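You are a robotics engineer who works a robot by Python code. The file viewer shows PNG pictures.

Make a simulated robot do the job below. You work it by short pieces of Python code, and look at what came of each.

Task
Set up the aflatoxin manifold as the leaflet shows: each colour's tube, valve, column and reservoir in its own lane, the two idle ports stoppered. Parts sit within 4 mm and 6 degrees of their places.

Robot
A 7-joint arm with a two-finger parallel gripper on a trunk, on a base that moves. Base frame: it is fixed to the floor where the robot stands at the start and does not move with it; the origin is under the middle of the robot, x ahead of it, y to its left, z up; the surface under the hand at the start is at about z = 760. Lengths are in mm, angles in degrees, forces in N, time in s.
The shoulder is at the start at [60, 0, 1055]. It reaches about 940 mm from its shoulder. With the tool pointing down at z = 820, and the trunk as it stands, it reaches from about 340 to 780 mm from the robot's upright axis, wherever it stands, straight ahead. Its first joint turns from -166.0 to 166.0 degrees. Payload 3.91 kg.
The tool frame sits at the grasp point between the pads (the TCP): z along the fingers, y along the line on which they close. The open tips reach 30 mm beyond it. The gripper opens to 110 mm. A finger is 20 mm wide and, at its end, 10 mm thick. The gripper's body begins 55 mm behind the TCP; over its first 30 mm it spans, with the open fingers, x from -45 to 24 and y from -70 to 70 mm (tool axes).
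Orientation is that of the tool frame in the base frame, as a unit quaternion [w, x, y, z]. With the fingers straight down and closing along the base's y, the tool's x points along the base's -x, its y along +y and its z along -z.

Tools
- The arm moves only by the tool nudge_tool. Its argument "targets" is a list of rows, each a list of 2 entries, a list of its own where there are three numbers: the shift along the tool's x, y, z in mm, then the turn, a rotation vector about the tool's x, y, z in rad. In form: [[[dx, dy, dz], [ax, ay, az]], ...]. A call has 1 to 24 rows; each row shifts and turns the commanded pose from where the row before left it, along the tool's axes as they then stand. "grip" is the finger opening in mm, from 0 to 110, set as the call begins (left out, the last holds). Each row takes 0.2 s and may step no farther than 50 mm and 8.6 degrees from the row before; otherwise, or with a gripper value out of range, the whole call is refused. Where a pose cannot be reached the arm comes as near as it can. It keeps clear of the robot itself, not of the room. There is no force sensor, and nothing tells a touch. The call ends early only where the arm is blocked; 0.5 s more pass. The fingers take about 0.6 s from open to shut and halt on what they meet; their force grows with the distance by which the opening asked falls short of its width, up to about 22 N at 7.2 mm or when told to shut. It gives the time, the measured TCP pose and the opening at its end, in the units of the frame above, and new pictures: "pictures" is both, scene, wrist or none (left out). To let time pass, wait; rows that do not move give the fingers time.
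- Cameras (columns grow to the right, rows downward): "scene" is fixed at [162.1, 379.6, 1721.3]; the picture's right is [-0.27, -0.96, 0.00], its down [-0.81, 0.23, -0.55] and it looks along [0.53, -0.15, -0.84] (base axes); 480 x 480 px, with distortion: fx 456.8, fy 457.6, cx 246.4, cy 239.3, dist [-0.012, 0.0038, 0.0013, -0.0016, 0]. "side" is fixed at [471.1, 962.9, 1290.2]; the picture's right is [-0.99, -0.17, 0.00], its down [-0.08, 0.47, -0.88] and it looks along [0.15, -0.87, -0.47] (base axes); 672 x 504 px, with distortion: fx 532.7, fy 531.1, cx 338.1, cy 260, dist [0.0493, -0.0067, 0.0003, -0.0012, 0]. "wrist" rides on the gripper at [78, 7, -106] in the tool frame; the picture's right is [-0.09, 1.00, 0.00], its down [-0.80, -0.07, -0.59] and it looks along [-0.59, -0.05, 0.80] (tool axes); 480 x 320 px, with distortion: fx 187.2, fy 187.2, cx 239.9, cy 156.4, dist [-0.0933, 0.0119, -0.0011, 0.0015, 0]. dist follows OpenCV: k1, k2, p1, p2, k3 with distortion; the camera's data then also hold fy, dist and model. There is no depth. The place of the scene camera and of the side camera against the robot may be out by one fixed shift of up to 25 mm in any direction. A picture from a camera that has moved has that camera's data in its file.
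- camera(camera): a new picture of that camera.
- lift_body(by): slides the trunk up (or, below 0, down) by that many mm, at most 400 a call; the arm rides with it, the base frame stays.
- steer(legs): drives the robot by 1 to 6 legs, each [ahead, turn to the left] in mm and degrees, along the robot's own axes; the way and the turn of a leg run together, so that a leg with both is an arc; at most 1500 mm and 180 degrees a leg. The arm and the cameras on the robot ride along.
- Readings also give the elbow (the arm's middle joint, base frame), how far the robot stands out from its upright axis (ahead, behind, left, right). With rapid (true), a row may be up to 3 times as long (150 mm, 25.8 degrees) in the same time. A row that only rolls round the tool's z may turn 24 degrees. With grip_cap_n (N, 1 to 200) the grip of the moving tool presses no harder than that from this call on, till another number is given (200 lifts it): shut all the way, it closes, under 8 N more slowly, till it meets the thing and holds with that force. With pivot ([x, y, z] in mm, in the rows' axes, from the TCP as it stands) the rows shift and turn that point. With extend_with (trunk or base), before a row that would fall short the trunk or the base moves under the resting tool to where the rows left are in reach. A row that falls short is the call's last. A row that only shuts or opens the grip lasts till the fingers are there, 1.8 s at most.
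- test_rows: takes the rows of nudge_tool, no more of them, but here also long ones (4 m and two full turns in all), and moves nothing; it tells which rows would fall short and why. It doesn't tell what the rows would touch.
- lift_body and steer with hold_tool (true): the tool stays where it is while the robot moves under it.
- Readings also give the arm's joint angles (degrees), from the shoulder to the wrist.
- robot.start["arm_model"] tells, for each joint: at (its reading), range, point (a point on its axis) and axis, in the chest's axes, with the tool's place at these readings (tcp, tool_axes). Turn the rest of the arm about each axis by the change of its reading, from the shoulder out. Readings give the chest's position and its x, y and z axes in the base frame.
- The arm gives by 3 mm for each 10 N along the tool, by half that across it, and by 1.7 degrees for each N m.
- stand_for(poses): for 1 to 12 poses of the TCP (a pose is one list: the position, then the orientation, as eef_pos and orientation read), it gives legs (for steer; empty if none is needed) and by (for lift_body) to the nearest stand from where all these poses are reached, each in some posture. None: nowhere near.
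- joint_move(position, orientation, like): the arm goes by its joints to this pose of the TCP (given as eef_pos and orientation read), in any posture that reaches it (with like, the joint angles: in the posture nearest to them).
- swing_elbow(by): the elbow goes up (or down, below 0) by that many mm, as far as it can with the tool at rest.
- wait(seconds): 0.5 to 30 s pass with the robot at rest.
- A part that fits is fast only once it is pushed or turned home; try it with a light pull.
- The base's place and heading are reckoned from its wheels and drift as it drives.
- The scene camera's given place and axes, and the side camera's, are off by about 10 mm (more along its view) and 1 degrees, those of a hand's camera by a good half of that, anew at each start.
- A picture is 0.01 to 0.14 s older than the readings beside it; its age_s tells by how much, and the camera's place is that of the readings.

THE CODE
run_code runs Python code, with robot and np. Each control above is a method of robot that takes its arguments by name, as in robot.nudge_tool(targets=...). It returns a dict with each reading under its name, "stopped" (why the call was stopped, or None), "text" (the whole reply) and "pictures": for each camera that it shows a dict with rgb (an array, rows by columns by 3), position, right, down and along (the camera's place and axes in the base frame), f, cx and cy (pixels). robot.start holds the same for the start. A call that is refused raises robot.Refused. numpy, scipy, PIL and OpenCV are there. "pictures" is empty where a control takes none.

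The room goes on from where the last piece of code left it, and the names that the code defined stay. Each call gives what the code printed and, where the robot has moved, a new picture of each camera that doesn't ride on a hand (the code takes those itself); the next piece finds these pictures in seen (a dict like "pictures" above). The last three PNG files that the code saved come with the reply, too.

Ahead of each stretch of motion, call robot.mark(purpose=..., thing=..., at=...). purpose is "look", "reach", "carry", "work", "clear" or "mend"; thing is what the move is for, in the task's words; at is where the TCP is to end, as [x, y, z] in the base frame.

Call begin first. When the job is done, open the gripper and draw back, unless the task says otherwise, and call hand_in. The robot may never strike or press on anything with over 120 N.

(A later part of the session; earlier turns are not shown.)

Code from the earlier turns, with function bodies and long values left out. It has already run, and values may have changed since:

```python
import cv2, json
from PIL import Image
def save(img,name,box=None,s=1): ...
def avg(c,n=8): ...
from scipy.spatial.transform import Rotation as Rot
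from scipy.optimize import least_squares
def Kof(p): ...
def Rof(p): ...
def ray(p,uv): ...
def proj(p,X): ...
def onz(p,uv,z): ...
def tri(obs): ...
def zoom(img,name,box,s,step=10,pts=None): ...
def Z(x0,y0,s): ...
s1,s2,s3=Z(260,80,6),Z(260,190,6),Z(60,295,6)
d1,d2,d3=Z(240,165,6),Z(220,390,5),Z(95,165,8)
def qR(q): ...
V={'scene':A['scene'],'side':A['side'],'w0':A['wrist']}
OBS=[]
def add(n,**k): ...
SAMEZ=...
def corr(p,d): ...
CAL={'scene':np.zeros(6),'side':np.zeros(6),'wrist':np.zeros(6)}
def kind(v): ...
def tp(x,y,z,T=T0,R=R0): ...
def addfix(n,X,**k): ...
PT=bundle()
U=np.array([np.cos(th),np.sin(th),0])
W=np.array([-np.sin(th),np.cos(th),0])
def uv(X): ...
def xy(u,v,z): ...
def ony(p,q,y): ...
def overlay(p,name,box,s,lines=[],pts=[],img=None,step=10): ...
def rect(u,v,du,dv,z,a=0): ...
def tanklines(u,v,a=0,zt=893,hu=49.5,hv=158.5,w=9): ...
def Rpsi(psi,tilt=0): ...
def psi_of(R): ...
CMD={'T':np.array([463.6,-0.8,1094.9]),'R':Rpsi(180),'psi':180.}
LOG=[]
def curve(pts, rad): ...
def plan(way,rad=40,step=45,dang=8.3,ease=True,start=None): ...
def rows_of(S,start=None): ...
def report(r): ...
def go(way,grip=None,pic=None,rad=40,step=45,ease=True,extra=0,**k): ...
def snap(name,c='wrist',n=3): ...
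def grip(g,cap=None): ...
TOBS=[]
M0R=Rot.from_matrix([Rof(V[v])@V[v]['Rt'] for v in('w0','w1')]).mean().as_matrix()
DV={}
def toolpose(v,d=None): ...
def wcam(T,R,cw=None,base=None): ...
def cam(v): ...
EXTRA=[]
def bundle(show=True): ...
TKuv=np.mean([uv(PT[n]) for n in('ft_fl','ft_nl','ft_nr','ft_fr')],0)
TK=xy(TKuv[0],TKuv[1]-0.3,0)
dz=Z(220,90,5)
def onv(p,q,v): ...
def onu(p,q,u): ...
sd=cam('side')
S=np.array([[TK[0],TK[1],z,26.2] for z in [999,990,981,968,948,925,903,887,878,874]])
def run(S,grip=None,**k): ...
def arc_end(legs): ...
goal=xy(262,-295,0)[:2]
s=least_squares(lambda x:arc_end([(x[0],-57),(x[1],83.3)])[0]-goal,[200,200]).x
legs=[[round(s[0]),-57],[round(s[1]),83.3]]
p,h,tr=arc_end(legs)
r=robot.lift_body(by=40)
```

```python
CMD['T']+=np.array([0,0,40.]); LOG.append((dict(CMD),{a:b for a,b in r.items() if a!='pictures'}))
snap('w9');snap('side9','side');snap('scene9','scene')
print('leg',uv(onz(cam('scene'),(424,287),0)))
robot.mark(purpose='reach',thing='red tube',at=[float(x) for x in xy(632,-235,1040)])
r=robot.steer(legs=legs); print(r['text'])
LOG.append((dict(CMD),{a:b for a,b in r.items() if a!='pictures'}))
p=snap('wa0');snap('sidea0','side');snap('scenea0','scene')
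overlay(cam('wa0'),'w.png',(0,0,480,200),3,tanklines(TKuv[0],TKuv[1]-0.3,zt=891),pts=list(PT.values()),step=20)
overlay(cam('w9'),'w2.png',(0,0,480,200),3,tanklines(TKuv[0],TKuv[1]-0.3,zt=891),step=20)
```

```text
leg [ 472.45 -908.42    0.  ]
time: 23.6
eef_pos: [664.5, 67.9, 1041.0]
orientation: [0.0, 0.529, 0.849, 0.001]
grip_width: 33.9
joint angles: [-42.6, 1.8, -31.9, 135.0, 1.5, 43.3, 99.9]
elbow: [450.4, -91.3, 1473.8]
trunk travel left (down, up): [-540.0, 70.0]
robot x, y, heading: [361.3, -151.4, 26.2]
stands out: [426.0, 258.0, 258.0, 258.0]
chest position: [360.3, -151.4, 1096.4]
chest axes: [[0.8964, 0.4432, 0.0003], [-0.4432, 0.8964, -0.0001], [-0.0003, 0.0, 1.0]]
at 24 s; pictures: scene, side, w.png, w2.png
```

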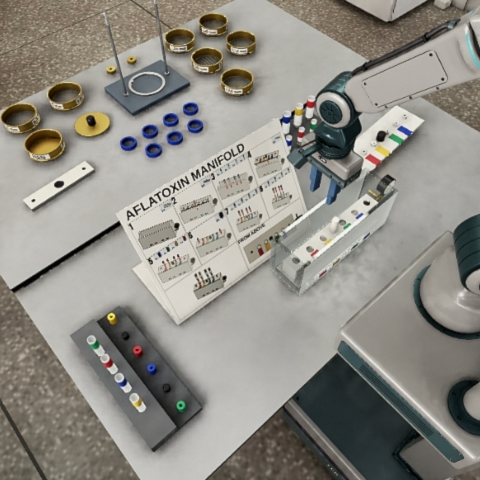

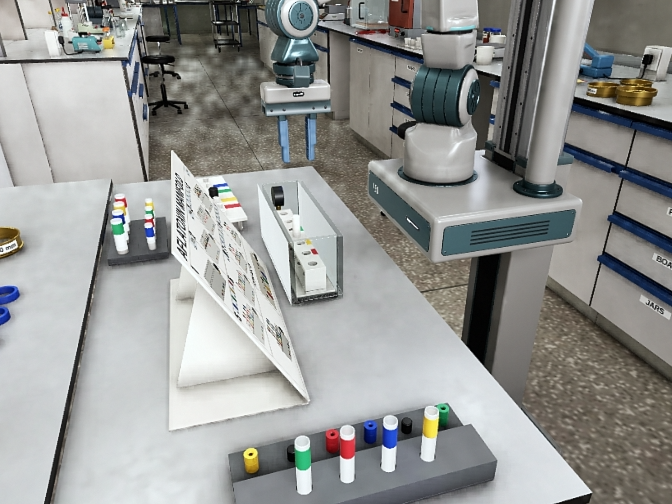

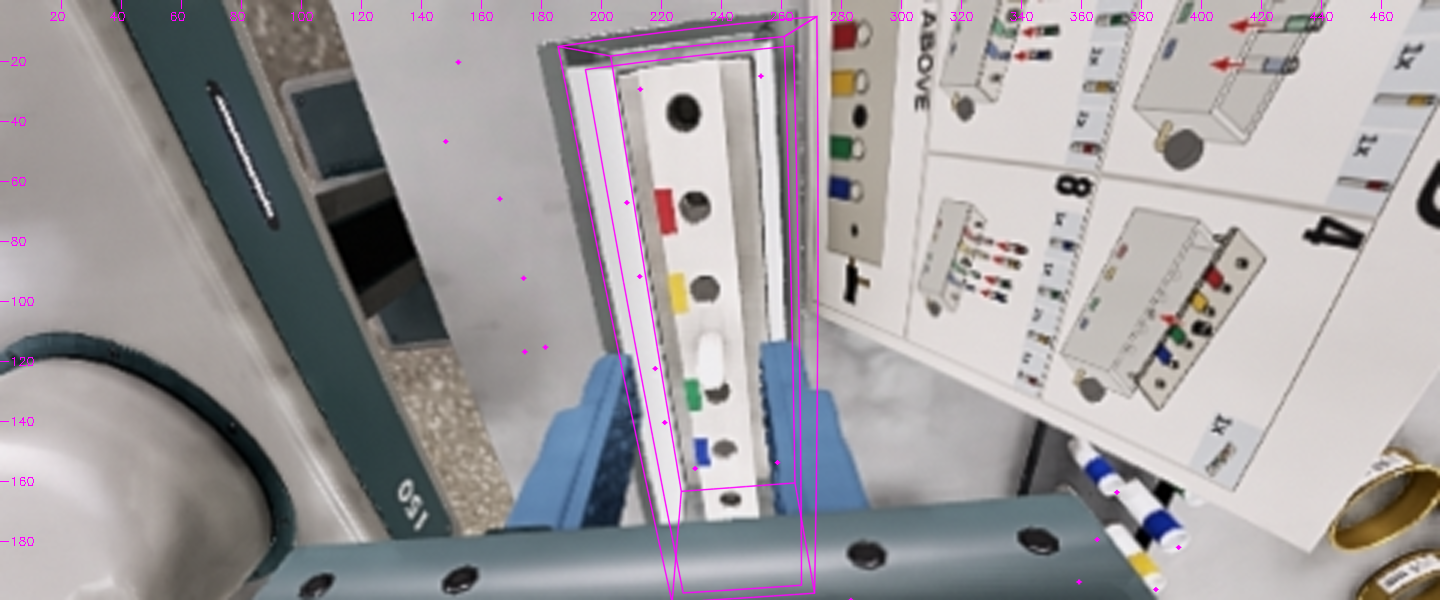

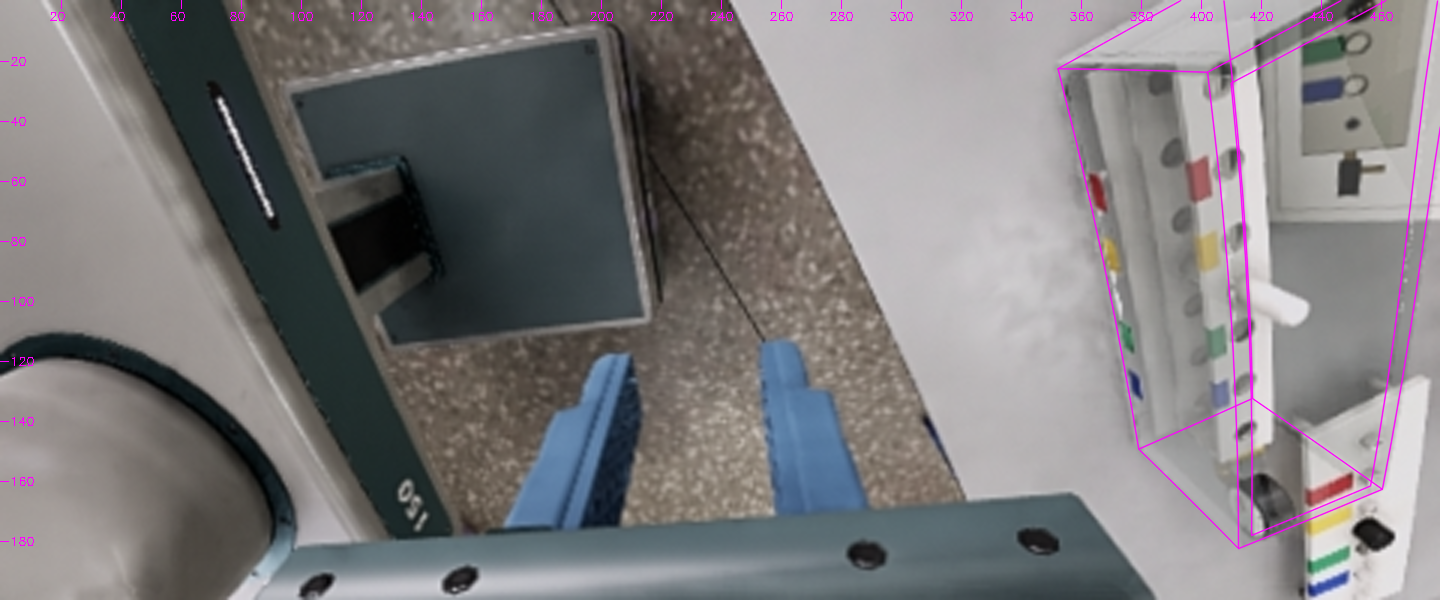

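```python
from scipy.ndimage import map_coordinates
def samp(img,q):
    q=np.asarray(q); return np.stack([map_coordinates(img[...,k].astype(float),[q[...,1],q[...,0]],order=3,mode='nearest') for k in range(3)],-1)
def fitcirc(p,X,r,search=2.5,fixr=False,angs=None,sign=0,iters=3,ret=False):
    # horizontal circle near X (height kept): returns centre in 3D and radius
    X=np.array(X,float); angs=np.arange(0,360,7.5) if angs is None else np.array(angs)
    D=np.array([np.cos(np.radians(angs))[i]*U+np.sin(np.radians(angs))[i]*W for i in range(len(angs))])
    for it in range(iters):
        s=search if it==0 else min(search,1.6)
        rr=np.linspace(max(r-s,0.2),r+s,41); Pn=X+D[:,None,:]*rr[None,:,None]
        q=proj(p,Pn.reshape(-1,3)).reshape(len(angs),-1,2); I=samp(p['rgb'],q)
        g=np.gradient(I,axis=1); G=np.linalg.norm(g,axis=2) if sign==0 else sign*g.sum(2)
        k=G.argmax(1); ok=(k>0)&(k<40); w=np.sqrt(np.clip(G.max(1)/np.percentile(G.max(1),70),0,1))*ok
        E=X+D*rr[k][:,None]
        f=lambda x:w*(np.linalg.norm(E[:,:2]-x[:2],axis=1)-(r if fixr else x[2]))
        x=least_squares(f,[X[0],X[1],r],loss='cauchy',f_scale=0.3).x; X[:2]=x[:2]; r=r if fixr else x[2]
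    return (X,r,E[ok]) if ret else (X,r)
def circ(X,r): return [np.array(X)+r*(np.cos(a)*U+np.sin(a)*W) for a in np.linspace(0,2*np.pi,25)]
def tiles(items,name,half=16,s=8,cols=5):
    T=[]
    for p,X,lines,lab in items:
        c=proj(p,X)[0]; M=np.array([[s,0,half*s-c[0]*s],[0,s,half*s-c[1]*s]])
        im=cv2.warpAffine(p['rgb'],M,(2*half*s,2*half*s),flags=cv2.INTER_CUBIC)
        for L in lines:
            for q in proj(p,L):
                z=M@np.r_[q,1]; cv2.circle(im,(int(round(z[0]*16)),int(round(z[1]*16))),14,(255,0,255),-1,cv2.LINE_AA,4)
        cv2.putText(im,lab,(3,12),0,0.45,(255,0,255),1); T.append(im)
    cols=min(cols,len(T))
    while len(T)%cols: T.append(T[0]*0)
    Image.fromarray(np.vstack([np.hstack(T[i:i+cols]) for i in range(0,len(T),cols)])).save(name)
offs=[125,79.5,33.8,-33.8,-79.5,-125]
items=[];GN={}
for v,sh,idx in [('w8',0,[0,1,4,5]),('scene9',0,[0,1,2,4,5]),('side9',0,[0,1]),('wa0',-7,[0,1,2,4,5])]:
    p=cam(v)
    for i in idx:
        X,r_=fitcirc(p,xy(627+sh,-303.7+offs[i],827.6),9,search=3.5); GN[v,i]=proj(p,X)[0]
        print(v,i,uv(X),round(r_,2)); items.append((p,X,[circ(X,r_)],v+str(i)))
tiles(items,'t.png',half=15,s=8,cols=6)
zoom(V['wa0']['rgb'],'w.png',(330,130,420,210),10)
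zoom(V['sidea0']['rgb'],'d.png',(255,75,340,175),9)
```

```text
w8 0 [ 625.99 -177.44  827.6 ] 8.87
w8 1 [ 626.27 -223.3   827.6 ] 8.86
w8 4 [ 627.44 -382.58  827.6 ] 8.94
w8 5 [ 627.79 -428.2   827.6 ] 8.82
scene9 0 [ 626.07 -178.23  827.6 ] 8.79
scene9 1 [ 625.77 -224.23  827.6 ] 8.96
scene9 2 [ 626.63 -270.11  827.6 ] 8.49
scene9 4 [ 626.59 -383.39  827.6 ] 8.39
scene9 5 [ 626.59 -428.42  827.6 ] 8.02
side9 0 [ 626.38 -177.32  827.6 ] 8.65
side9 1 [ 626.61 -223.68  827.6 ] 8.68
wa0 0 [ 619.16 -176.8   827.6 ] 8.51
wa0 1 [ 619.8 -222.3  827.6] 8.32
wa0 2 [ 620.59 -268.1   827.6 ] 8.51
wa0 4 [ 620.75 -383.6   827.6 ] 10.62
wa0 5 [ 622.73 -426.55  827.6 ] 7.77
at 24 s; pictures: t.png, w.png, d.png
```

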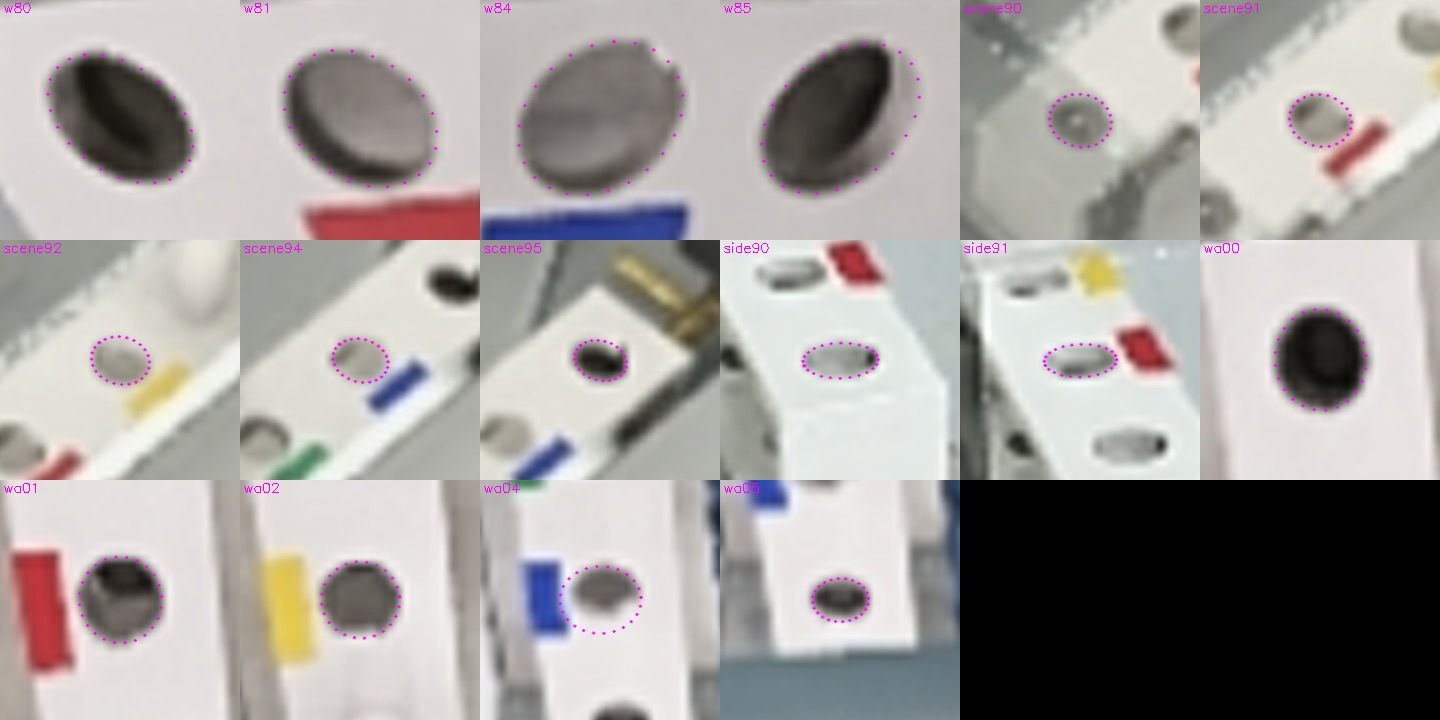

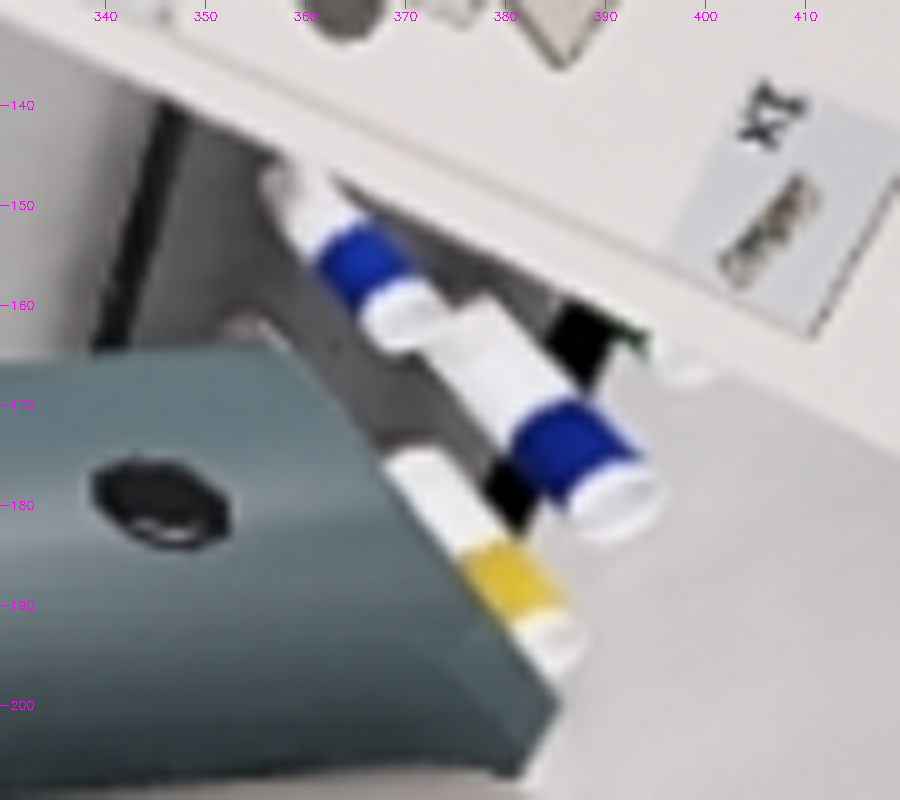

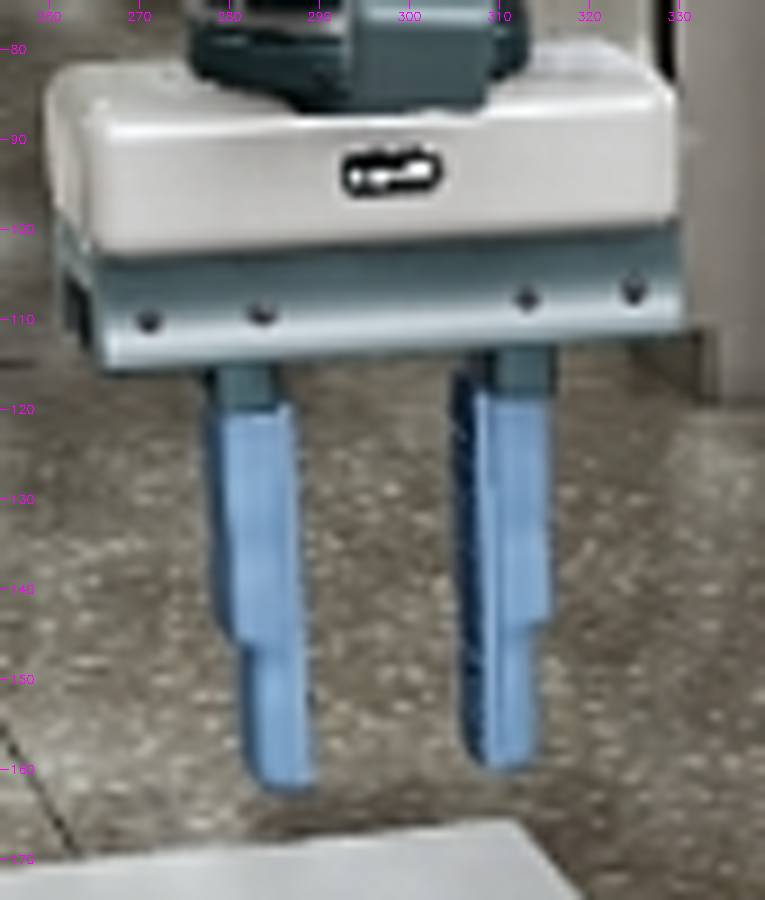

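```python
for (v,i),q in GN.items():
    if (v,i) in [('wa0',4),('wa0',5),('scene9',5)]: continue
    add('G%d'%i,**{v:q})
a=Z(330,130,10); add('R_b',wa0=a(612,503)); add('c_b',wa0=a(405,317))
add('G4',wa0=(240.8,149.2)); add('G5',wa0=(243.1,165.9))
SAMEZ.append(['G0','G1','G2','G4','G5'])
b=Z(255,75,9)
TOBS+= [('sidea0','wa0',np.array([10,17,30.]),np.array(b(317,790))),('sidea0','wa0',np.array([10,-17,30.]),np.array(b(484,770)))]
# mount as reported, to get a second pose reading from each picture
wv=[v for v in V if kind(v)=='wrist']
for v in wv: print(v,((V[v]['position']-V[v]['tcp'])@V[v]['Rt']).round(2),np.degrees(Rot.from_matrix(Rof(V[v])@V[v]['Rt']@M0R.T).as_rotvec()).round(2))
MRr=Rot.from_matrix([Rof(V[v])@V[v]['Rt'] for v in wv]).mean().as_matrix(); MTr=np.mean([(V[v]['position']-V[v]['tcp'])@V[v]['Rt'] for v in wv],0); print(MTr)
for v in wv[1:-1]:
    R=Rof(V[v]).T@MRr; T=V[v]['position']-R@MTr
    print(v,'cam-cmd',(T-V[v]['cmdT']).round(2),np.degrees(Rot.from_matrix(R@Rpsi(V[v]['psi']).T).as_rotvec()).round(2),'read-cmd',(V[v]['tcp']-V[v]['cmdT']).round(2),np.degrees(Rot.from_matrix(V[v]['Rt']@Rpsi(V[v]['psi']).T).as_rotvec()).round(2))
```

```text
w0 [  79.1     7.04 -107.76] [-0.07 -0.06  0.02]
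w1 [  79.19    7.8  -108.64] [ 0.07  0.06 -0.02]
w2 [  78.72    6.76 -106.86] [ 0.1  -0.08 -0.08]
w3 [  78.8     6.8  -106.86] [ 0.12 -0.08 -0.08]
w4 [  78.82    6.13 -107.26] [ 0.16 -0.15 -0.04]
w5 [  77.27    7.1  -108.12] [ 0.09  0.08 -0.07]
w6 [  77.35    7.74 -107.22] [ 0.19  0.02 -0.02]
w7 [  78.46    6.21 -107.52] [ 0.16 -0.04 -0.06]
w8 [  78.37    7.29 -106.12] [ 0.14 -0.16 -0.14]
w9 [  76.37    6.14 -108.18] [ 0.01 -0.06 -0.06]
wa0 [  78.56    6.27 -107.71] [ 0.08 -0.06 -0.1 ]
[  78.27    6.84 -107.48]
w1 cam-cmd [-1.6   0.18  2.14] [-0.14  0.09  0.09] read-cmd [-0.41  0.02  1.  ] [-0.03  0.11  0.13]
w2 cam-cmd [-0.55  0.03  0.39] [-0.13  0.21 -0.28] read-cmd [-0.17  0.26  1.  ] [-0.17  0.19 -0.28]
w3 cam-cmd [-0.6  -0.04  0.53] [-0.12  0.18 -0.28] read-cmd [-0.17  0.16  1.1 ] [-0.17  0.19 -0.28]
w4 cam-cmd [1.21 0.83 0.78] [-0.08  0.16 -0.21] read-cmd [1.33 1.46 0.9 ] [-0.17  0.19 -0.28]
w5 cam-cmd [-0.31 -0.09 -0.26] [-0.02  0.   -0.15] read-cmd [ 0.57  0.3  -0.9 ] [-0.11 -0.03 -0.06]
w6 cam-cmd [-0.49 -0.62  0.17] [-0.07  0.09  0.14] read-cmd [0.17 0.5  0.3 ] [-0.11 -0.03  0.15]
w7 cam-cmd [-1.07  0.52  3.13] [ 0.12 -0.02  0.15] read-cmd [-0.83 -0.1   3.  ] [ 0.14 -0.09  0.15]
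w8 cam-cmd [ 0.27 -0.02 -1.7 ] [-0.01 -0.1   0.15] read-cmd [-0.03  0.6  -0.4 ] [ 0.14 -0.09  0.15]
w9 cam-cmd [-0.27 -0.04  1.08] [ 0.17 -0.1  -0.16] read-cmd [0.4 1.7 0.5] [ 0.08 -0.08 -0.16]
at 24 s; pictures: none, as the robot has not moved
```

```python
GD=np.zeros(4)  # drift: yaw (deg) about the robot, shift
PIV=np.array([361.3,-151.4,0])
def Gapply(T,R,g=None):
    g=GD if g is None else g; Q=Rot.from_rotvec([0,0,np.radians(g[0])]).as_matrix()
    return PIV+Q@(T-PIV)+g[1:],Q@R
def rawpose(v):
    p=V[v]; R=Rof(p).T@MRr; T=p['position']-R@MTr
    return (T+p['tcp'])/2,R
def toolpose(v,d=None,g=None):
    d=DV.get(v,np.zeros(6)) if d is None else d
    if 'raw' not in V[v]: V[v]['raw']=rawpose(v)
    T,R=V[v]['raw']
    if v.startswith('wa'): T,R=Gapply(T,R,g)
    return T+d[:3], Rot.from_rotvec(np.radians(d[3:])).as_matrix()@R
def bundle(show=True):
    global GD
    cnt={}
    for o in OBS: cnt[o[0]]=cnt.get(o[0],0)+1
    names=sorted(n for n in cnt if cnt[n]>1); ix={n:i for i,n in enumerate(names)}
    X0=np.array([PT[n] if n in PT else tri([(cam(v),q) for m,v,q in OBS if m==n])[0] for n in names])
    views=sorted({o[1] for o in OBS}|{o[0] for o in TOBS}); wv=sorted({v for v in views if kind(v)=='wrist'}|{o[1] for o in TOBS}); nw=len(wv)
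    byv={v:[o for o in OBS if o[1]==v and o[0] in ix] for v in views}
    def res(x,show=False):
        C={'scene':x[:6],'side':x[6:12],'wrist':x[12:18]}; g=x[18:22]; D=dict(zip(wv,x[22:22+6*nw].reshape(-1,6))); X=x[22+6*nw:].reshape(-1,3); r=[]
        TP={v:toolpose(v,D[v],g) for v in wv}
        for v in views:
            oo=byv[v]; tt=[o for o in TOBS if o[0]==v]
            if not oo and not tt: continue
            p=wcam(*TP[v],C['wrist'],V[v]) if kind(v)=='wrist' else corr(V[v],C[kind(v)])
            e=proj(p,[X[ix[o[0]]] for o in oo]+[TP[o[1]][0]+TP[o[1]][1]@o[2] for o in tt])-np.array([o[2] for o in oo]+[o[3] for o in tt])
            if show: print(v,'rms',np.sqrt((e**2).mean()).round(2),[(o,k.round(1)) for o,k in zip([o[0] for o in oo]+[tuple(o[2].tolist()) for o in tt],e) if np.abs(k).max()>0.8],D.get(v,''))
            r.append((e/np.array([0.3]*len(oo)+[0.6]*len(tt))[:,None]).ravel())
        for k in ['scene','side']: r+=[C[k][:3]/18,C[k][3:]/1.0]
        r+=[C['wrist'][:3]/6,C['wrist'][3:]/0.6,g/np.array([2,20,20,0.5])]
        for v in wv: r+=[D[v][:3]/0.5,D[v][3:]/0.1]
        for gg in SAMEZ:
            z=X[[ix[n] for n in gg if n in ix],2]
            if len(z): r.append((z-z.mean())/0.2)
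        for f in EXTRA: r.append(np.atleast_1d(f(lambda n:X[ix[n]])))
        return np.concatenate(r)
    s=least_squares(res,np.r_[CAL['scene'],CAL['side'],CAL['wrist'],GD,np.ravel([DV.get(v,np.zeros(6)) for v in wv]),X0.ravel()],loss='soft_l1',f_scale=2,x_scale='jac',max_nfev=20)
    CAL['scene'],CAL['side'],CAL['wrist'],GD=s.x[:6],s.x[6:12],s.x[12:18],s.x[18:22]
    DV.update(zip(wv,s.x[22:22+6*nw].reshape(-1,6)))
    if show: res(s.x,True); print(CAL,GD)
    PT.update(zip(names,s.x[22+6*nw:].reshape(-1,3)))
a=Z(85,50,14);b=Z(310,25,14)
add('rim_fl',w5=a(155,270),side=dz(343,768),scene=(271.2,238.6)); add('rim_fr',w5=b(922,222),side=d1(104,112),scene=s1(640,520))
bundle()
for n,x in PT.items(): print(n,uv(x).round(1),end='; ')
T,R=toolpose('wa0'); print('\nnow',uv(T),psi_of(R)); print('robot',uv(Gapply(np.array([360.8,-151.4,0]),np.eye(3))[0]))
CMD['T']=T-np.array([0,0,0.3]);CMD['psi']=psi_of(R)
PSI=116.3
for n,z in [('t_g',868),('v_y',812),('R_r',855),('R_y',855),('G2',875),('knob',830)]:
    X=PT[n]; S=plan([[X[0],X[1],1050,PSI],[X[0],X[1],z,PSI]],rad=1,step=120,ease=False); print(n,robot.test_rows(targets=rows_of(S))['text'])
```

```text
scene rms 0.26 [('ft_nl', array([1.3, 0.6]))] 
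scene9 rms 0.1 [] 
side rms 0.2 [] 
side9 rms 0.12 [] 
sidea0 rms 0.57 [((10.0, 17.0, 30.0), array([ 0.1, -1. ]))] 
w0 rms 0.32 [((-10.0, -55.0, 30.0), array([0.3, 0.8])), ((-10.0, 55.0, 30.0), array([-1.2,  0.7]))] [ 0.68  0.56  0.04  0.02 -0.04 -0.02]
w1 rms 0.38 [((10.0, -20.0, 30.0), array([ 0.2, -1.1])), ((-10.0, -20.0, 30.0), array([0.8, 1.5]))] [-0.49 -0.45 -0.2  -0.06  0.08 -0.04]
w5 rms 0.12 [] [ 0.12 -0.21  0.37 -0.02 -0.02  0.06]
w8 rms 0.05 [] [-0.23  0.12 -0.06  0.02  0.01  0.  ]
wa0 rms 0.08 [] [ 0.    0.   -0.13 -0.06 -0.03 -0.  ]
{'scene': array([11.84, 11.39, -1.43, -0.72,  0.1 ,  0.32]), 'side': array([ 20.31,  -1.41, -10.75,  -0.31,  -0.12,  -0.31]), 'wrist': array([ 4.92,  6.76,  2.7 ,  0.08, -0.44, -0.17])} [-0.48  4.04  4.36 -0.13]
H0 [503.9 -48.2 815.6]; H1 [505.2 -93.7 815.6]; H2 [ 507.  -139.3  815.6]; H3 [ 509.8 -206.8  815.5]; H4 [ 511.1 -252.5  815.6]; H5 [ 512.8 -297.8  815.5]; R_b [ 974.5 -490.1  851. ]; R_r [ 975.  -589.9  851. ]; R_y [ 974.7 -539.2  851. ]; c_b [ 915.3 -441.   833.7]; c_g [ 915.4 -540.5  833.7]; c_r [ 915.3 -490.4  833.7]; c_y [ 915.4 -590.1  833.7]; ft_fl [ 662.3 -162.9  761.2]; ft_nl [ 590.8 -163.   761.2]; ft_nr [ 591.6 -441.5  761.2]; handle [ 508.5 -172.7  860.6]; knob [ 761.9 -659.1  820.5]; leaf_bl [705.6 107.1 762.2]; lid_nr [ 725.3 -819.8  798.1]; lm_b [ 737.7 -741.2  798.1]; lm_g [ 733.7 -696.5  798.1]; lm_r [ 725.  -582.   798.1]; lm_y [ 729.  -629.3  798.1]; rb_fl [540.  -25.2 762.9]; rb_nl [466.1 -27.9 762.9]; rb_nr [ 476.6 -320.9  762.9]; st1 [602.  209.2 794.6]; t_b [652.  268.6 865.4]; t_g [751.2 268.6 865.4]; t_r [701.4 268.4 865.4]; t_y [602.2 268.4 865.4]; tm_b [ 576.1 -381.1  782.3]; tm_g [ 575.9 -335.5  782.4]; tm_r [ 575.6 -222.5  782.3]; tm_y [ 576.  -268.6  782.4]; tray_c [527.9 179.7 778.2]; tray_d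 [825.5 180.1 778.4]; v_b [652.4 209.8 802.2]; v_g [552.9 209.3 802.2]; v_r [701.8 209.8 802.3]; v_y [801.2 210.1 802.2]; ft_fr [ 662.3 -441.9  761.2]; G0 [ 625.9 -178.3  827.2]; G1 [ 626.2 -223.9  827.3]; G2 [ 626.7 -269.8  827.2]; G4 [ 627.1 -382.9  827.2]; G5 [ 627.6 -428.7  827.2]; rim_fl [ 675.6 -144.8  892. ]; rim_fr [ 675.9 -463.6  891.8]; 
now [ 631.6  -234.38 1040.83] 115.63749447260268
robot [ 261.93 -293.46   -0.13]
t_g every row is in reach
v_y every row is in reach
R_r every row is in reach
R_y every row is in reach
G2 every row is in reach
knob every row is in reach
at 24 s; pictures: scene, side
```

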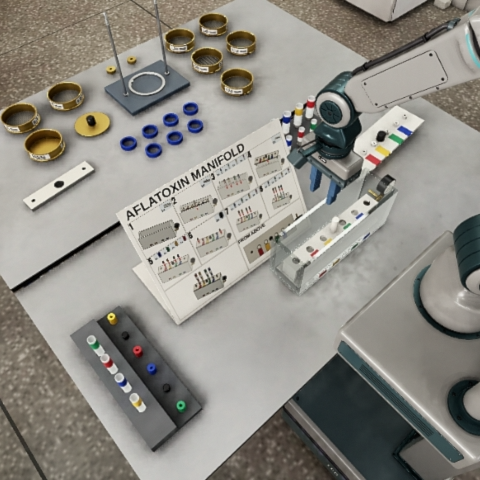

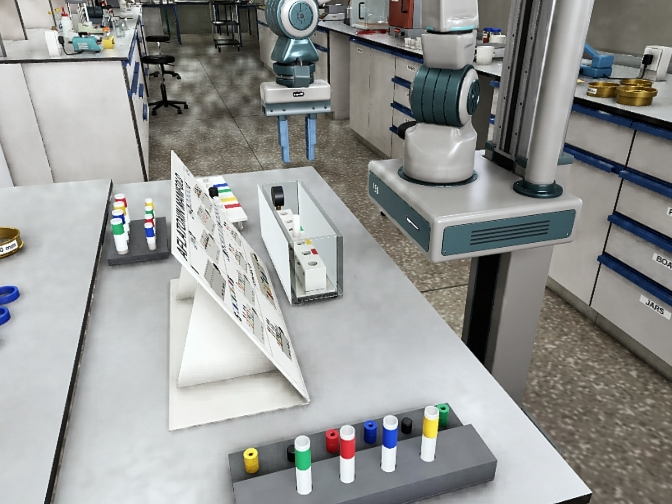

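```python
def world(r): return Gapply(np.array(r['eef_pos']),qR(r['orientation']))
def report(r):
    T,R=world(r); e=Rot.from_matrix(R@Rpsi(CMD['psi']).T).as_rotvec()
    print('t',r['time'],'stop',r['stopped'],'uvz',uv(T).round(1),'meas-cmd',uv(T-CMD['T']).round(1),'rot',uv(np.degrees(e)).round(2),'grip',r['grip_width'],'j',r['joint angles'],'chest',r['chest position'][2])
def P(u,v,z,psi=None): 
    return list(xy(u,v,z))+([PSI if psi is None else psi])
def mark(purpose,thing,u,v,z):
    # marks are given in the robot's own reckoning of the base frame
    Q=Rot.from_rotvec([0,0,np.radians(-GD[0])]).as_matrix(); X=PIV+Q@(xy(u,v,z)-GD[1:]-PIV)
    robot.mark(purpose=purpose,thing=thing,at=[round(float(x),1) for x in X])
NS=[0]
def wsnap():
    NS[0]+=1; n='wa%d'%NS[0]; snap(n); T,R=toolpose(n)
    print(n,'pose-cmd',uv(T-CMD['T']).round(2)); return n
def leafclear(S,hang=30):
    pts=np.array([[x,y,z] for x in(-45,24) for y in(-70,70) for z in(-55,-110)]+[[x,y,30] for x in(-10,10) for y in(-30,30)]+[[x,y,z] for x in(70,110) for y in(-15,30) for z in(-95,-130)]+[[0,y,hang] for y in(-10,10)],float)
    a=np.linspace(0,1,30); L=np.array([xy(708-15*j+i*147,107-425*j,762+260*i) for i in a for j in np.linspace(0,1,45)])
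    from scipy.spatial import cKDTree
    t=cKDTree(L); m=1e9
    for s0,s1_ in zip(S[:-1],S[1:]):
        for s in (s0,(s0+s1_)/2,s1_): m=min(m,t.query(s[:3]+pts@Rpsi(s[3]).T)[0].min())
    return round(m)
t=uv(PT['t_b']); way=[P(t[0],t[1],960),P(t[0],t[1],915)]
print('leaflet clearance',leafclear(plan(way)))
mark('reach','blue tube',t[0],t[1],870)
go(way,grip=34)
n=wsnap()
overlay(cam(n),'w.png',(110,50,360,190),5,[circ(PT['t_'+c],8) for c in 'grby']+[circ(PT['v_'+c],8) for c in 'grby'])
```

```text
leaflet clearance 122
t 26.6 stop None uvz [655.4 268.3 916.2] meas-cmd [ 3.3 -0.3  1.2] rot [ 0.18 -0.29 -0.22] grip 33.9 j [-66.9, 56.6, -13.3, 66.5, 12.9, 58.0, 142.4] chest 1096.4
wa1 pose-cmd [ 2.6  -0.68  0.49]
at 27 s; pictures: scene, side, w.png
```

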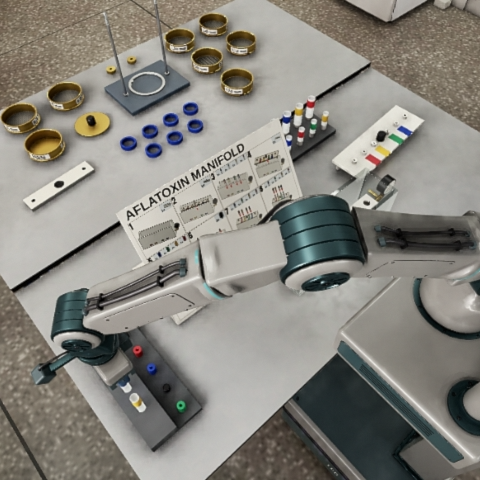

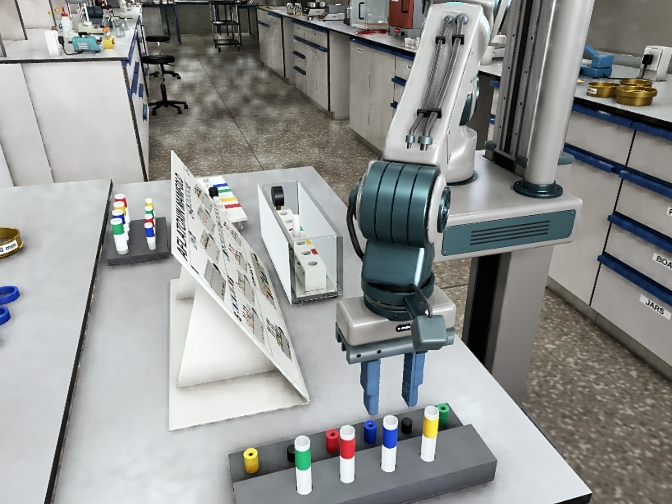

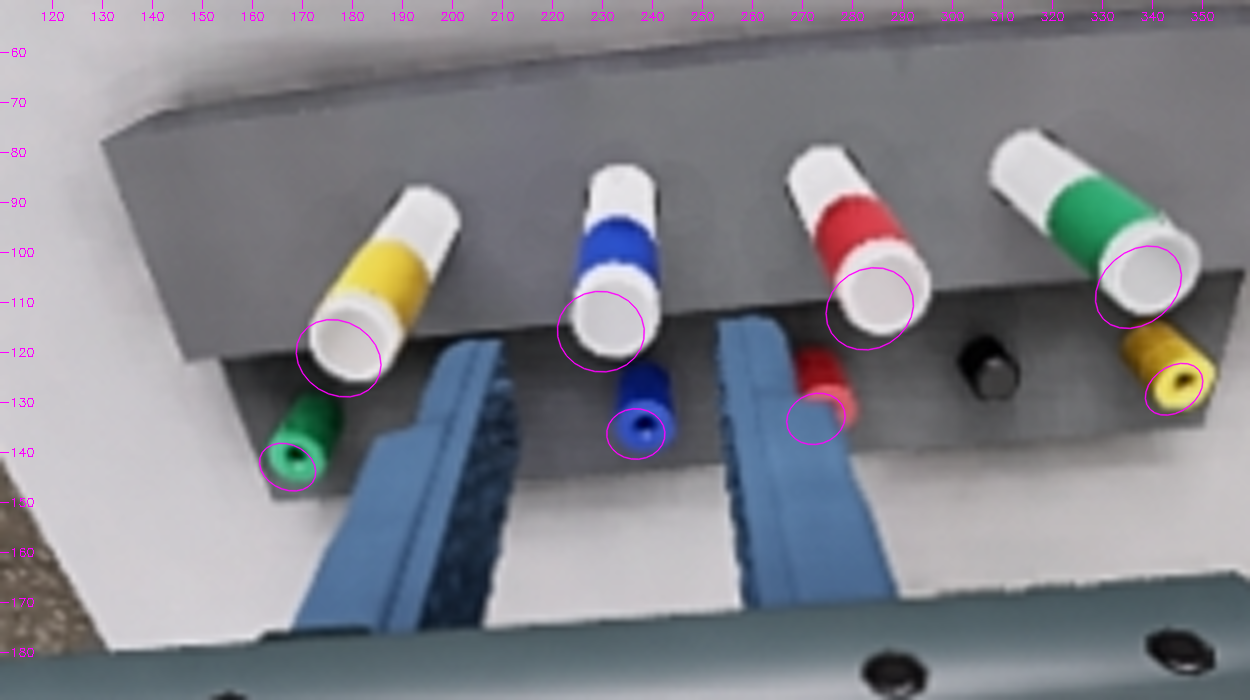

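```python
a=Z(110,50,5); p=cam('wa1'); items=[]
for n,q in [('v_g',a(295,454)),('v_b',a(645,424)),('v_y',a(1184,381))]: add(n,wa1=q)
add('st2',wa1=a(995,378),scene=s3(390,236),w1=Z(400,85,7)(165,827)); SAMEZ.append(['st1','st2'])
for c,q in [('y',a(352,342)),('b',a(616,317)),('r',a(884,294)),('g',a(1152,272))]:
    X,r_=fitcirc(p,onz(p,q,865.4),8,search=1.5,angs=np.arange(170,371,7.5),sign=-1); items.append((p,X,[circ(X,r_)],c)); print(c,uv(X),r_)
    X,r_=fitcirc(p,X,8,search=1.5,angs=np.arange(170,371,7.5),sign=-1,fixr=True); print('   ',uv(X))
    add('t_'+c,wa1=proj(p,X)[0])
tiles(items,'t.png',half=22,s=8)
bundle()
for n,x in PT.items(): print(n,uv(x).round(1),end='; ')
print(uv(toolpose('wa1')[0]))
```

```text
y [605.84 271.59 865.4 ] 8.196015560430645
    [605.74 271.36 865.4 ]
b [655.16 271.24 865.4 ] 8.025705678783211
    [655.15 271.21 865.4 ]
r [704.35 271.43 865.4 ] 8.177067190296285
    [704.39 271.2  865.4 ]
g [754.05 271.46 865.4 ] 8.282264015717695
    [754.17 271.15 865.4 ]
scene rms 0.27 [('ft_nl', array([1.4, 0.6]))] 
scene9 rms 0.11 [] 
side rms 0.2 [] 
side9 rms 0.09 [] 
sidea0 rms 0.66 [((10.0, 17.0, 30.0), array([ 0.3, -1.1]))] 
w0 rms 0.34 [((-10.0, -55.0, 30.0), array([0.4, 1. ])), ((-10.0, 55.0, 30.0), array([-1.4,  0.7]))] [ 0.42  0.54  0.22  0.03 -0.01 -0.01]
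w1 rms 0.38 [((10.0, -20.0, 30.0), array([ 0.2, -1. ])), ((-10.0, -20.0, 30.0), array([0.8, 1.6])), ((10.0, 20.0, 30.0), array([-1. , -0.5]))] [-0.54 -0.28 -0.44 -0.07  0.08 -0.05]
w5 rms 0.11 [] [ 0.19 -0.21  0.38 -0.02 -0.03  0.05]
w8 rms 0.05 [] [-0.08  0.   -0.26  0.02  0.01  0.02]
wa0 rms 0.1 [] [-0.    0.3  -0.18 -0.02 -0.02 -0.06]
wa1 rms 0.14 [] [ 0.   -0.3   0.27 -0.06 -0.01  0.02]
{'scene': array([10.35, 10.25, -4.64, -0.68,  0.06,  0.21]), 'side': array([ 17.62,  -0.55, -14.33,  -0.33,  -0.27,  -0.38]), 'wrist': array([ 5.13,  6.78,  2.33,  0.08, -0.38, -0.29])} [-0.34  4.77  2.97  0.08]
H0 [504.3 -47.5 815. ]; H1 [505.5 -93.2 815. ]; H2 [ 507.1 -138.9  815. ]; H3 [ 509.8 -206.7  814.9]; H4 [ 511.  -252.5  814.9]; H5 [ 512.5 -297.9  814.9]; R_b [ 975.2 -491.3  850.8]; R_r [ 975.4 -591.5  850.8]; R_y [ 975.3 -540.7  850.8]; c_b [ 916.  -442.   833.5]; c_g [ 915.7 -541.9  833.5]; c_r [ 915.8 -491.6  833.5]; c_y [ 915.7 -591.5  833.5]; ft_fl [ 662.9 -162.9  760.4]; ft_nl [ 591.1 -162.9  760.4]; ft_nr [ 591.2 -442.2  760.4]; handle [ 508.5 -172.5  860.1]; knob [ 761.5 -660.3  820.3]; leaf_bl [707.1 108.  761.4]; lid_nr [ 724.4 -821.2  797.8]; lm_b [ 737.1 -742.5  797.9]; lm_g [ 733.1 -697.7  797.8]; lm_r [ 724.7 -583.   797.8]; lm_y [ 728.5 -630.4  797.9]; rb_fl [540.5 -24.5 762.1]; rb_nl [466.3 -27.  762. ]; rb_nr [ 476.2 -321.1  762.1]; st1 [603.4 210.7 793.7]; t_b [653.7 270.1 864.9]; t_g [753.4 270.  864.9]; t_r [703.3 270.  865. ]; t_y [603.8 270.1 864.9]; tm_b [ 575.9 -381.6  781.6]; tm_g [ 575.8 -335.9  781.6]; tm_r [ 575.8 -222.5  781.6]; tm_y [ 576.  -268.7  781.6]; tray_c [528.9 181.3 777.4]; tray_d [827.7 181.  777.6]; v_b [654.  211.1 801.5]; v_g [554.2 211.1 801.4]; v_r [703.6 211.1 801.5]; v_y [803.3 211.  801.5]; ft_fr [ 662.2 -442.8  760.4]; G0 [ 626.3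 -178.3  826.9]; G1 [ 626.4 -224.   826.9]; G2 [ 626.9 -270.   826.9]; G4 [ 627.1 -383.4  826.9]; G5 [ 627.5 -429.3  826.9]; rim_fl [ 676.3 -144.7  891.7]; rim_fr [ 675.8 -464.2  891.7]; st2 [752.6 211.3 793.6]; [653.16 267.02 915.97]
at 27 s; pictures: t.png
```

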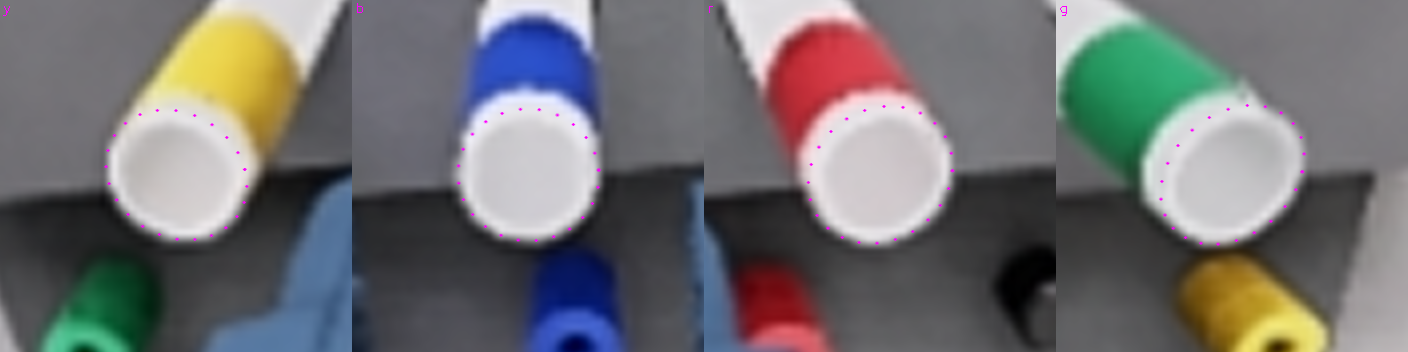

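```python
# dead-reckoned chain of commanded poses, tied to the readings by one rigid fit
CH={'T':CMD['T'].copy(),'R':Rpsi(CMD['psi'])}
HIST=[(LOG[-2][0]['T']*0+xy(631.6,-234.38,1040.53),Rpsi(115.63749),*rawpose('wa0')),(CH['T'].copy(),CH['R'].copy(),*rawpose('wa1'))]
EE=np.zeros(6); EP=xy(627,-100,950)
def Eapply(T,R,e): 
    Q=Rot.from_rotvec(np.radians(e[3:])).as_matrix(); return EP+Q@(T-EP)+e[:3],Q@R
def sync():
    global EE
    def f(e):
        r=[]
        for T,R,Tm,Rm in HIST:
            T2,R2=Eapply(T,R,e); r+=list((T2-Tm)/0.7)+list(np.degrees(Rot.from_matrix(R2@Rm.T).as_rotvec())/0.18)
        return r
    EE=least_squares(f,EE).x; upd()
def upd():
    T,R=Gapply(*Eapply(CH['T'],CH['R'],EE)); CMD['T']=T; CMD['R']=R; CMD['psi']=psi_of(R)
def rows_of(S):
    T,R=CMD['T'],CMD['R']; rows=[]
    for s in S:
        R2=Rpsi(s[3]); rows.append([(R.T@(s[:3]-T)).round(3).tolist(),Rot.from_matrix(R.T@R2).as_rotvec().round(6).tolist()]); T,R=s[:3],R2
    return rows
def send(rows,**k):
    r=robot.nudge_tool(targets=rows,**k)
    for d,a in rows:
        CH['T']=CH['T']+CH['R']@np.array(d); CH['R']=CH['R']@Rot.from_rotvec(a).as_matrix()
    upd(); LOG.append((dict(CMD),{a:b for a,b in r.items() if a!='pictures'}))
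    if r['stopped']: report(r); print(r['text']); raise RuntimeError('stopped')
    return r
def run(S,grip=None,**k):
    if grip is not None: k['grip']=grip
    r=send(rows_of(np.array(S,float)),**k); report(r); return r
def go(way,grip=None,rad=40,step=45,ease=True,**k):
    S=plan(way,rad,step,ease=ease); assert len(S)<=24,len(S)
    return run(S,grip,**k)
def grip(g,cap=None):
    kw={} if cap is None else {'grip_cap_n':cap}
    r=send([[[0,0,0],[0,0,0]]],grip=g,**kw); report(r); return r
def wsnap(free=True):
    NS[0]+=1; n='wa%d'%NS[0]; snap(n)
    if free: HIST.append((CH['T'].copy(),CH['R'].copy(),*rawpose(n))); sync()
    T,R=toolpose(n); V[n]['cmdT']=CMD['T'].copy(); print(n,'pose-cmd',uv(T-CMD['T']).round(2)); return n
sync(); print(EE,uv(CMD['T']),CMD['psi'])
off=uv(CMD['T']-toolpose('wa1')[0]); print('off',off)
t=uv(PT['t_b'])+off
mark('reach','blue tube',t[0],t[1],870)
run([P(t[0],t[1],z+off[2]) for z in (905,888,875,870)])
n=wsnap(); 
grip(0,cap=15)
n2=wsnap(False)
zoom(V[n]['rgb'],'w.png',(180,70,290,180),8,pts=proj(cam(n),circ(PT['t_b'],8)))
zoom(V[n2]['rgb'],'w2.png',(180,70,290,180),8,pts=proj(cam(n2),circ(PT['t_b'],8)))
```

```text
[-5.82 -2.13  0.48  0.14 -0.24  0.29] [653.15 267.61 915.83] 116.2462736924271
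off [-0.01  0.59 -0.15]
t 27.9 stop None uvz [654.8 271.7 869.9] meas-cmd [1.1 1.  0. ] rot [0.04 0.16 0.17] grip 33.9 j [-66.4, 61.2, -12.6, 65.2, 13.6, 54.9, 141.9] chest 1096.4
wa2 pose-cmd [0.26 0.09 0.11]
t 29.0 stop None uvz [652.7 271.2 871.1] meas-cmd [-1.   0.4  1.1] rot [-0.06  0.1   0.15] grip 15.2 j [-66.5, 61.1, -12.6, 65.2, 13.6, 55.0, 141.9] chest 1096.4
wa3 pose-cmd [-1.37  0.5   1.35]
at 29 s; pictures: scene, side, w.png, w2.png
```

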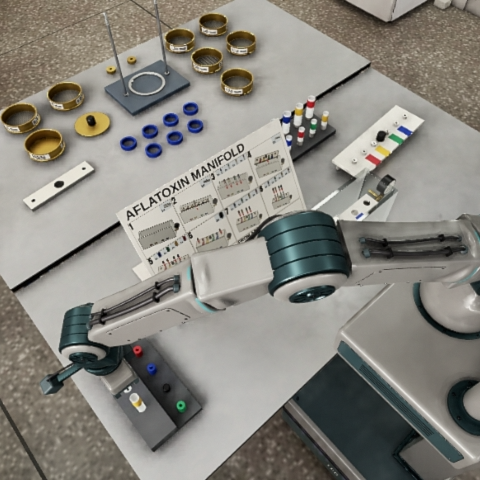

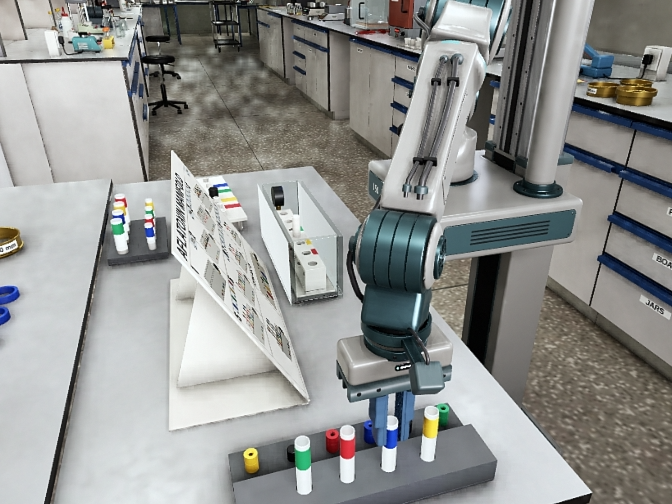

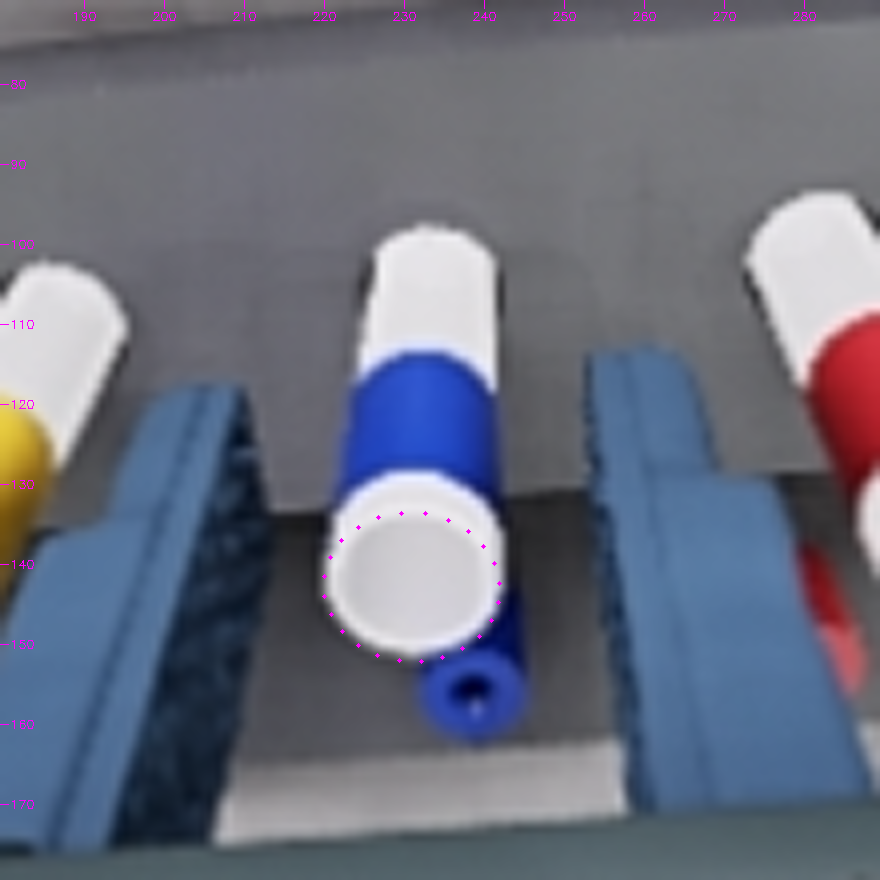

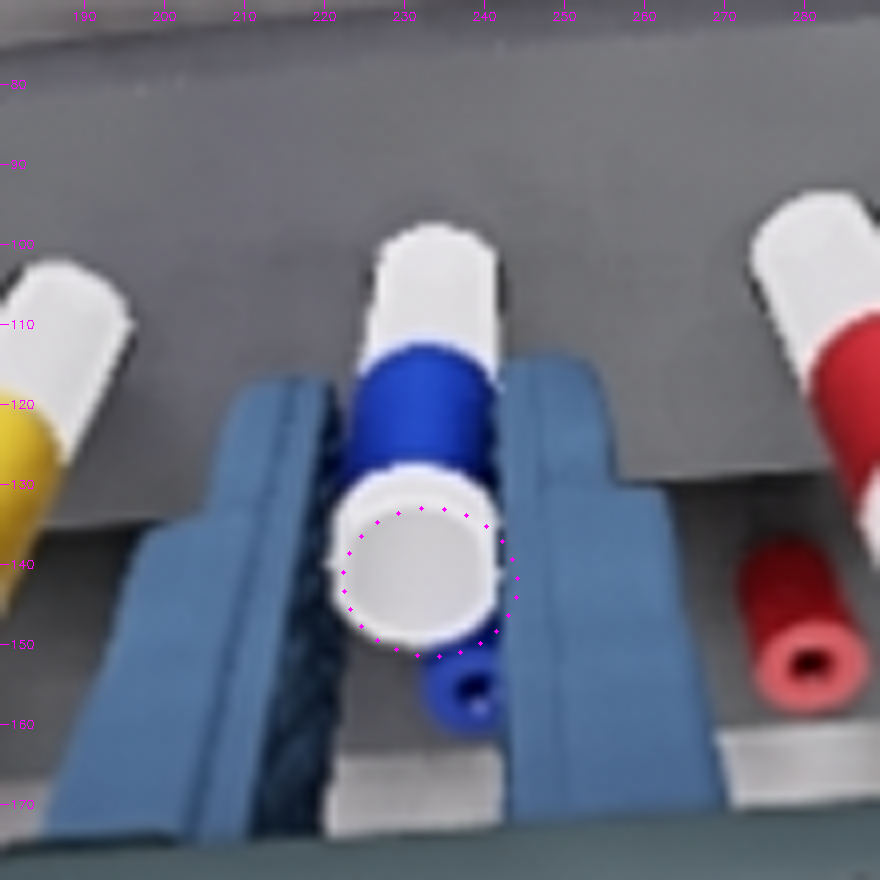

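```python
PT['G3']=(PT['G2']+PT['G4'])/2+(PT['G4']-PT['G2'])*(0.5-45.85/113.4)
print(uv(PT['G3']))
c=uv(CMD['T']); g=uv(PT['G4'])
way=[P(c[0],c[1],975),P(640,-100,1018),P(g[0],g[1],1018),P(g[0],g[1],950)]
S=plan(way,rad=[50,60,35],step=47); print(len(S),leafclear(S,110)); print(np.array([uv(s[:3]) for s in S]).round(0).tolist())
mark('carry','blue tube',g[0],g[1],882)
run(S)
n=wsnap(); snap('sidea4','side'); snap('scenea4','scene')
overlay(cam(n),'w.png',(170,20,300,180),7,[circ(PT['G%d'%i],8.85) for i in range(6)])
overlay(cam('sidea4'),'d.png',(250,140,350,270),7,[circ(PT['G%d'%i],8.85) for i in range(6)])
```

```text
[ 627.01 -337.59  826.86]
18 104
[[654.0, 271.0, 898.0], [654.0, 268.0, 945.0], [653.0, 238.0, 977.0], [651.0, 191.0, 984.0], [649.0, 145.0, 990.0], [647.0, 98.0, 995.0], [646.0, 52.0, 1000.0], [644.0, 6.0, 1006.0], [642.0, -41.0, 1011.0], [640.0, -88.0, 1015.0], [638.0, -134.0, 1018.0], [636.0, -181.0, 1018.0], [634.0, -228.0, 1018.0], [632.0, -275.0, 1018.0], [630.0, -321.0, 1018.0], [628.0, -367.0, 1014.0], [627.0, -383.0, 973.0], [627.0, -383.0, 950.0]]
t 33.2 stop None uvz [ 628.5 -382.8  951.1] meas-cmd [1.4 0.6 1.1] rot [-0.06  0.1   0.17] grip 15.0 j [-15.8, 17.4, -34.7, 139.4, 21.4, 27.9, 52.7] chest 1096.9
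wa4 pose-cmd [ 0.47 -0.08  0.21]
at 33 s; pictures: scene, side, w.png, d.png
```

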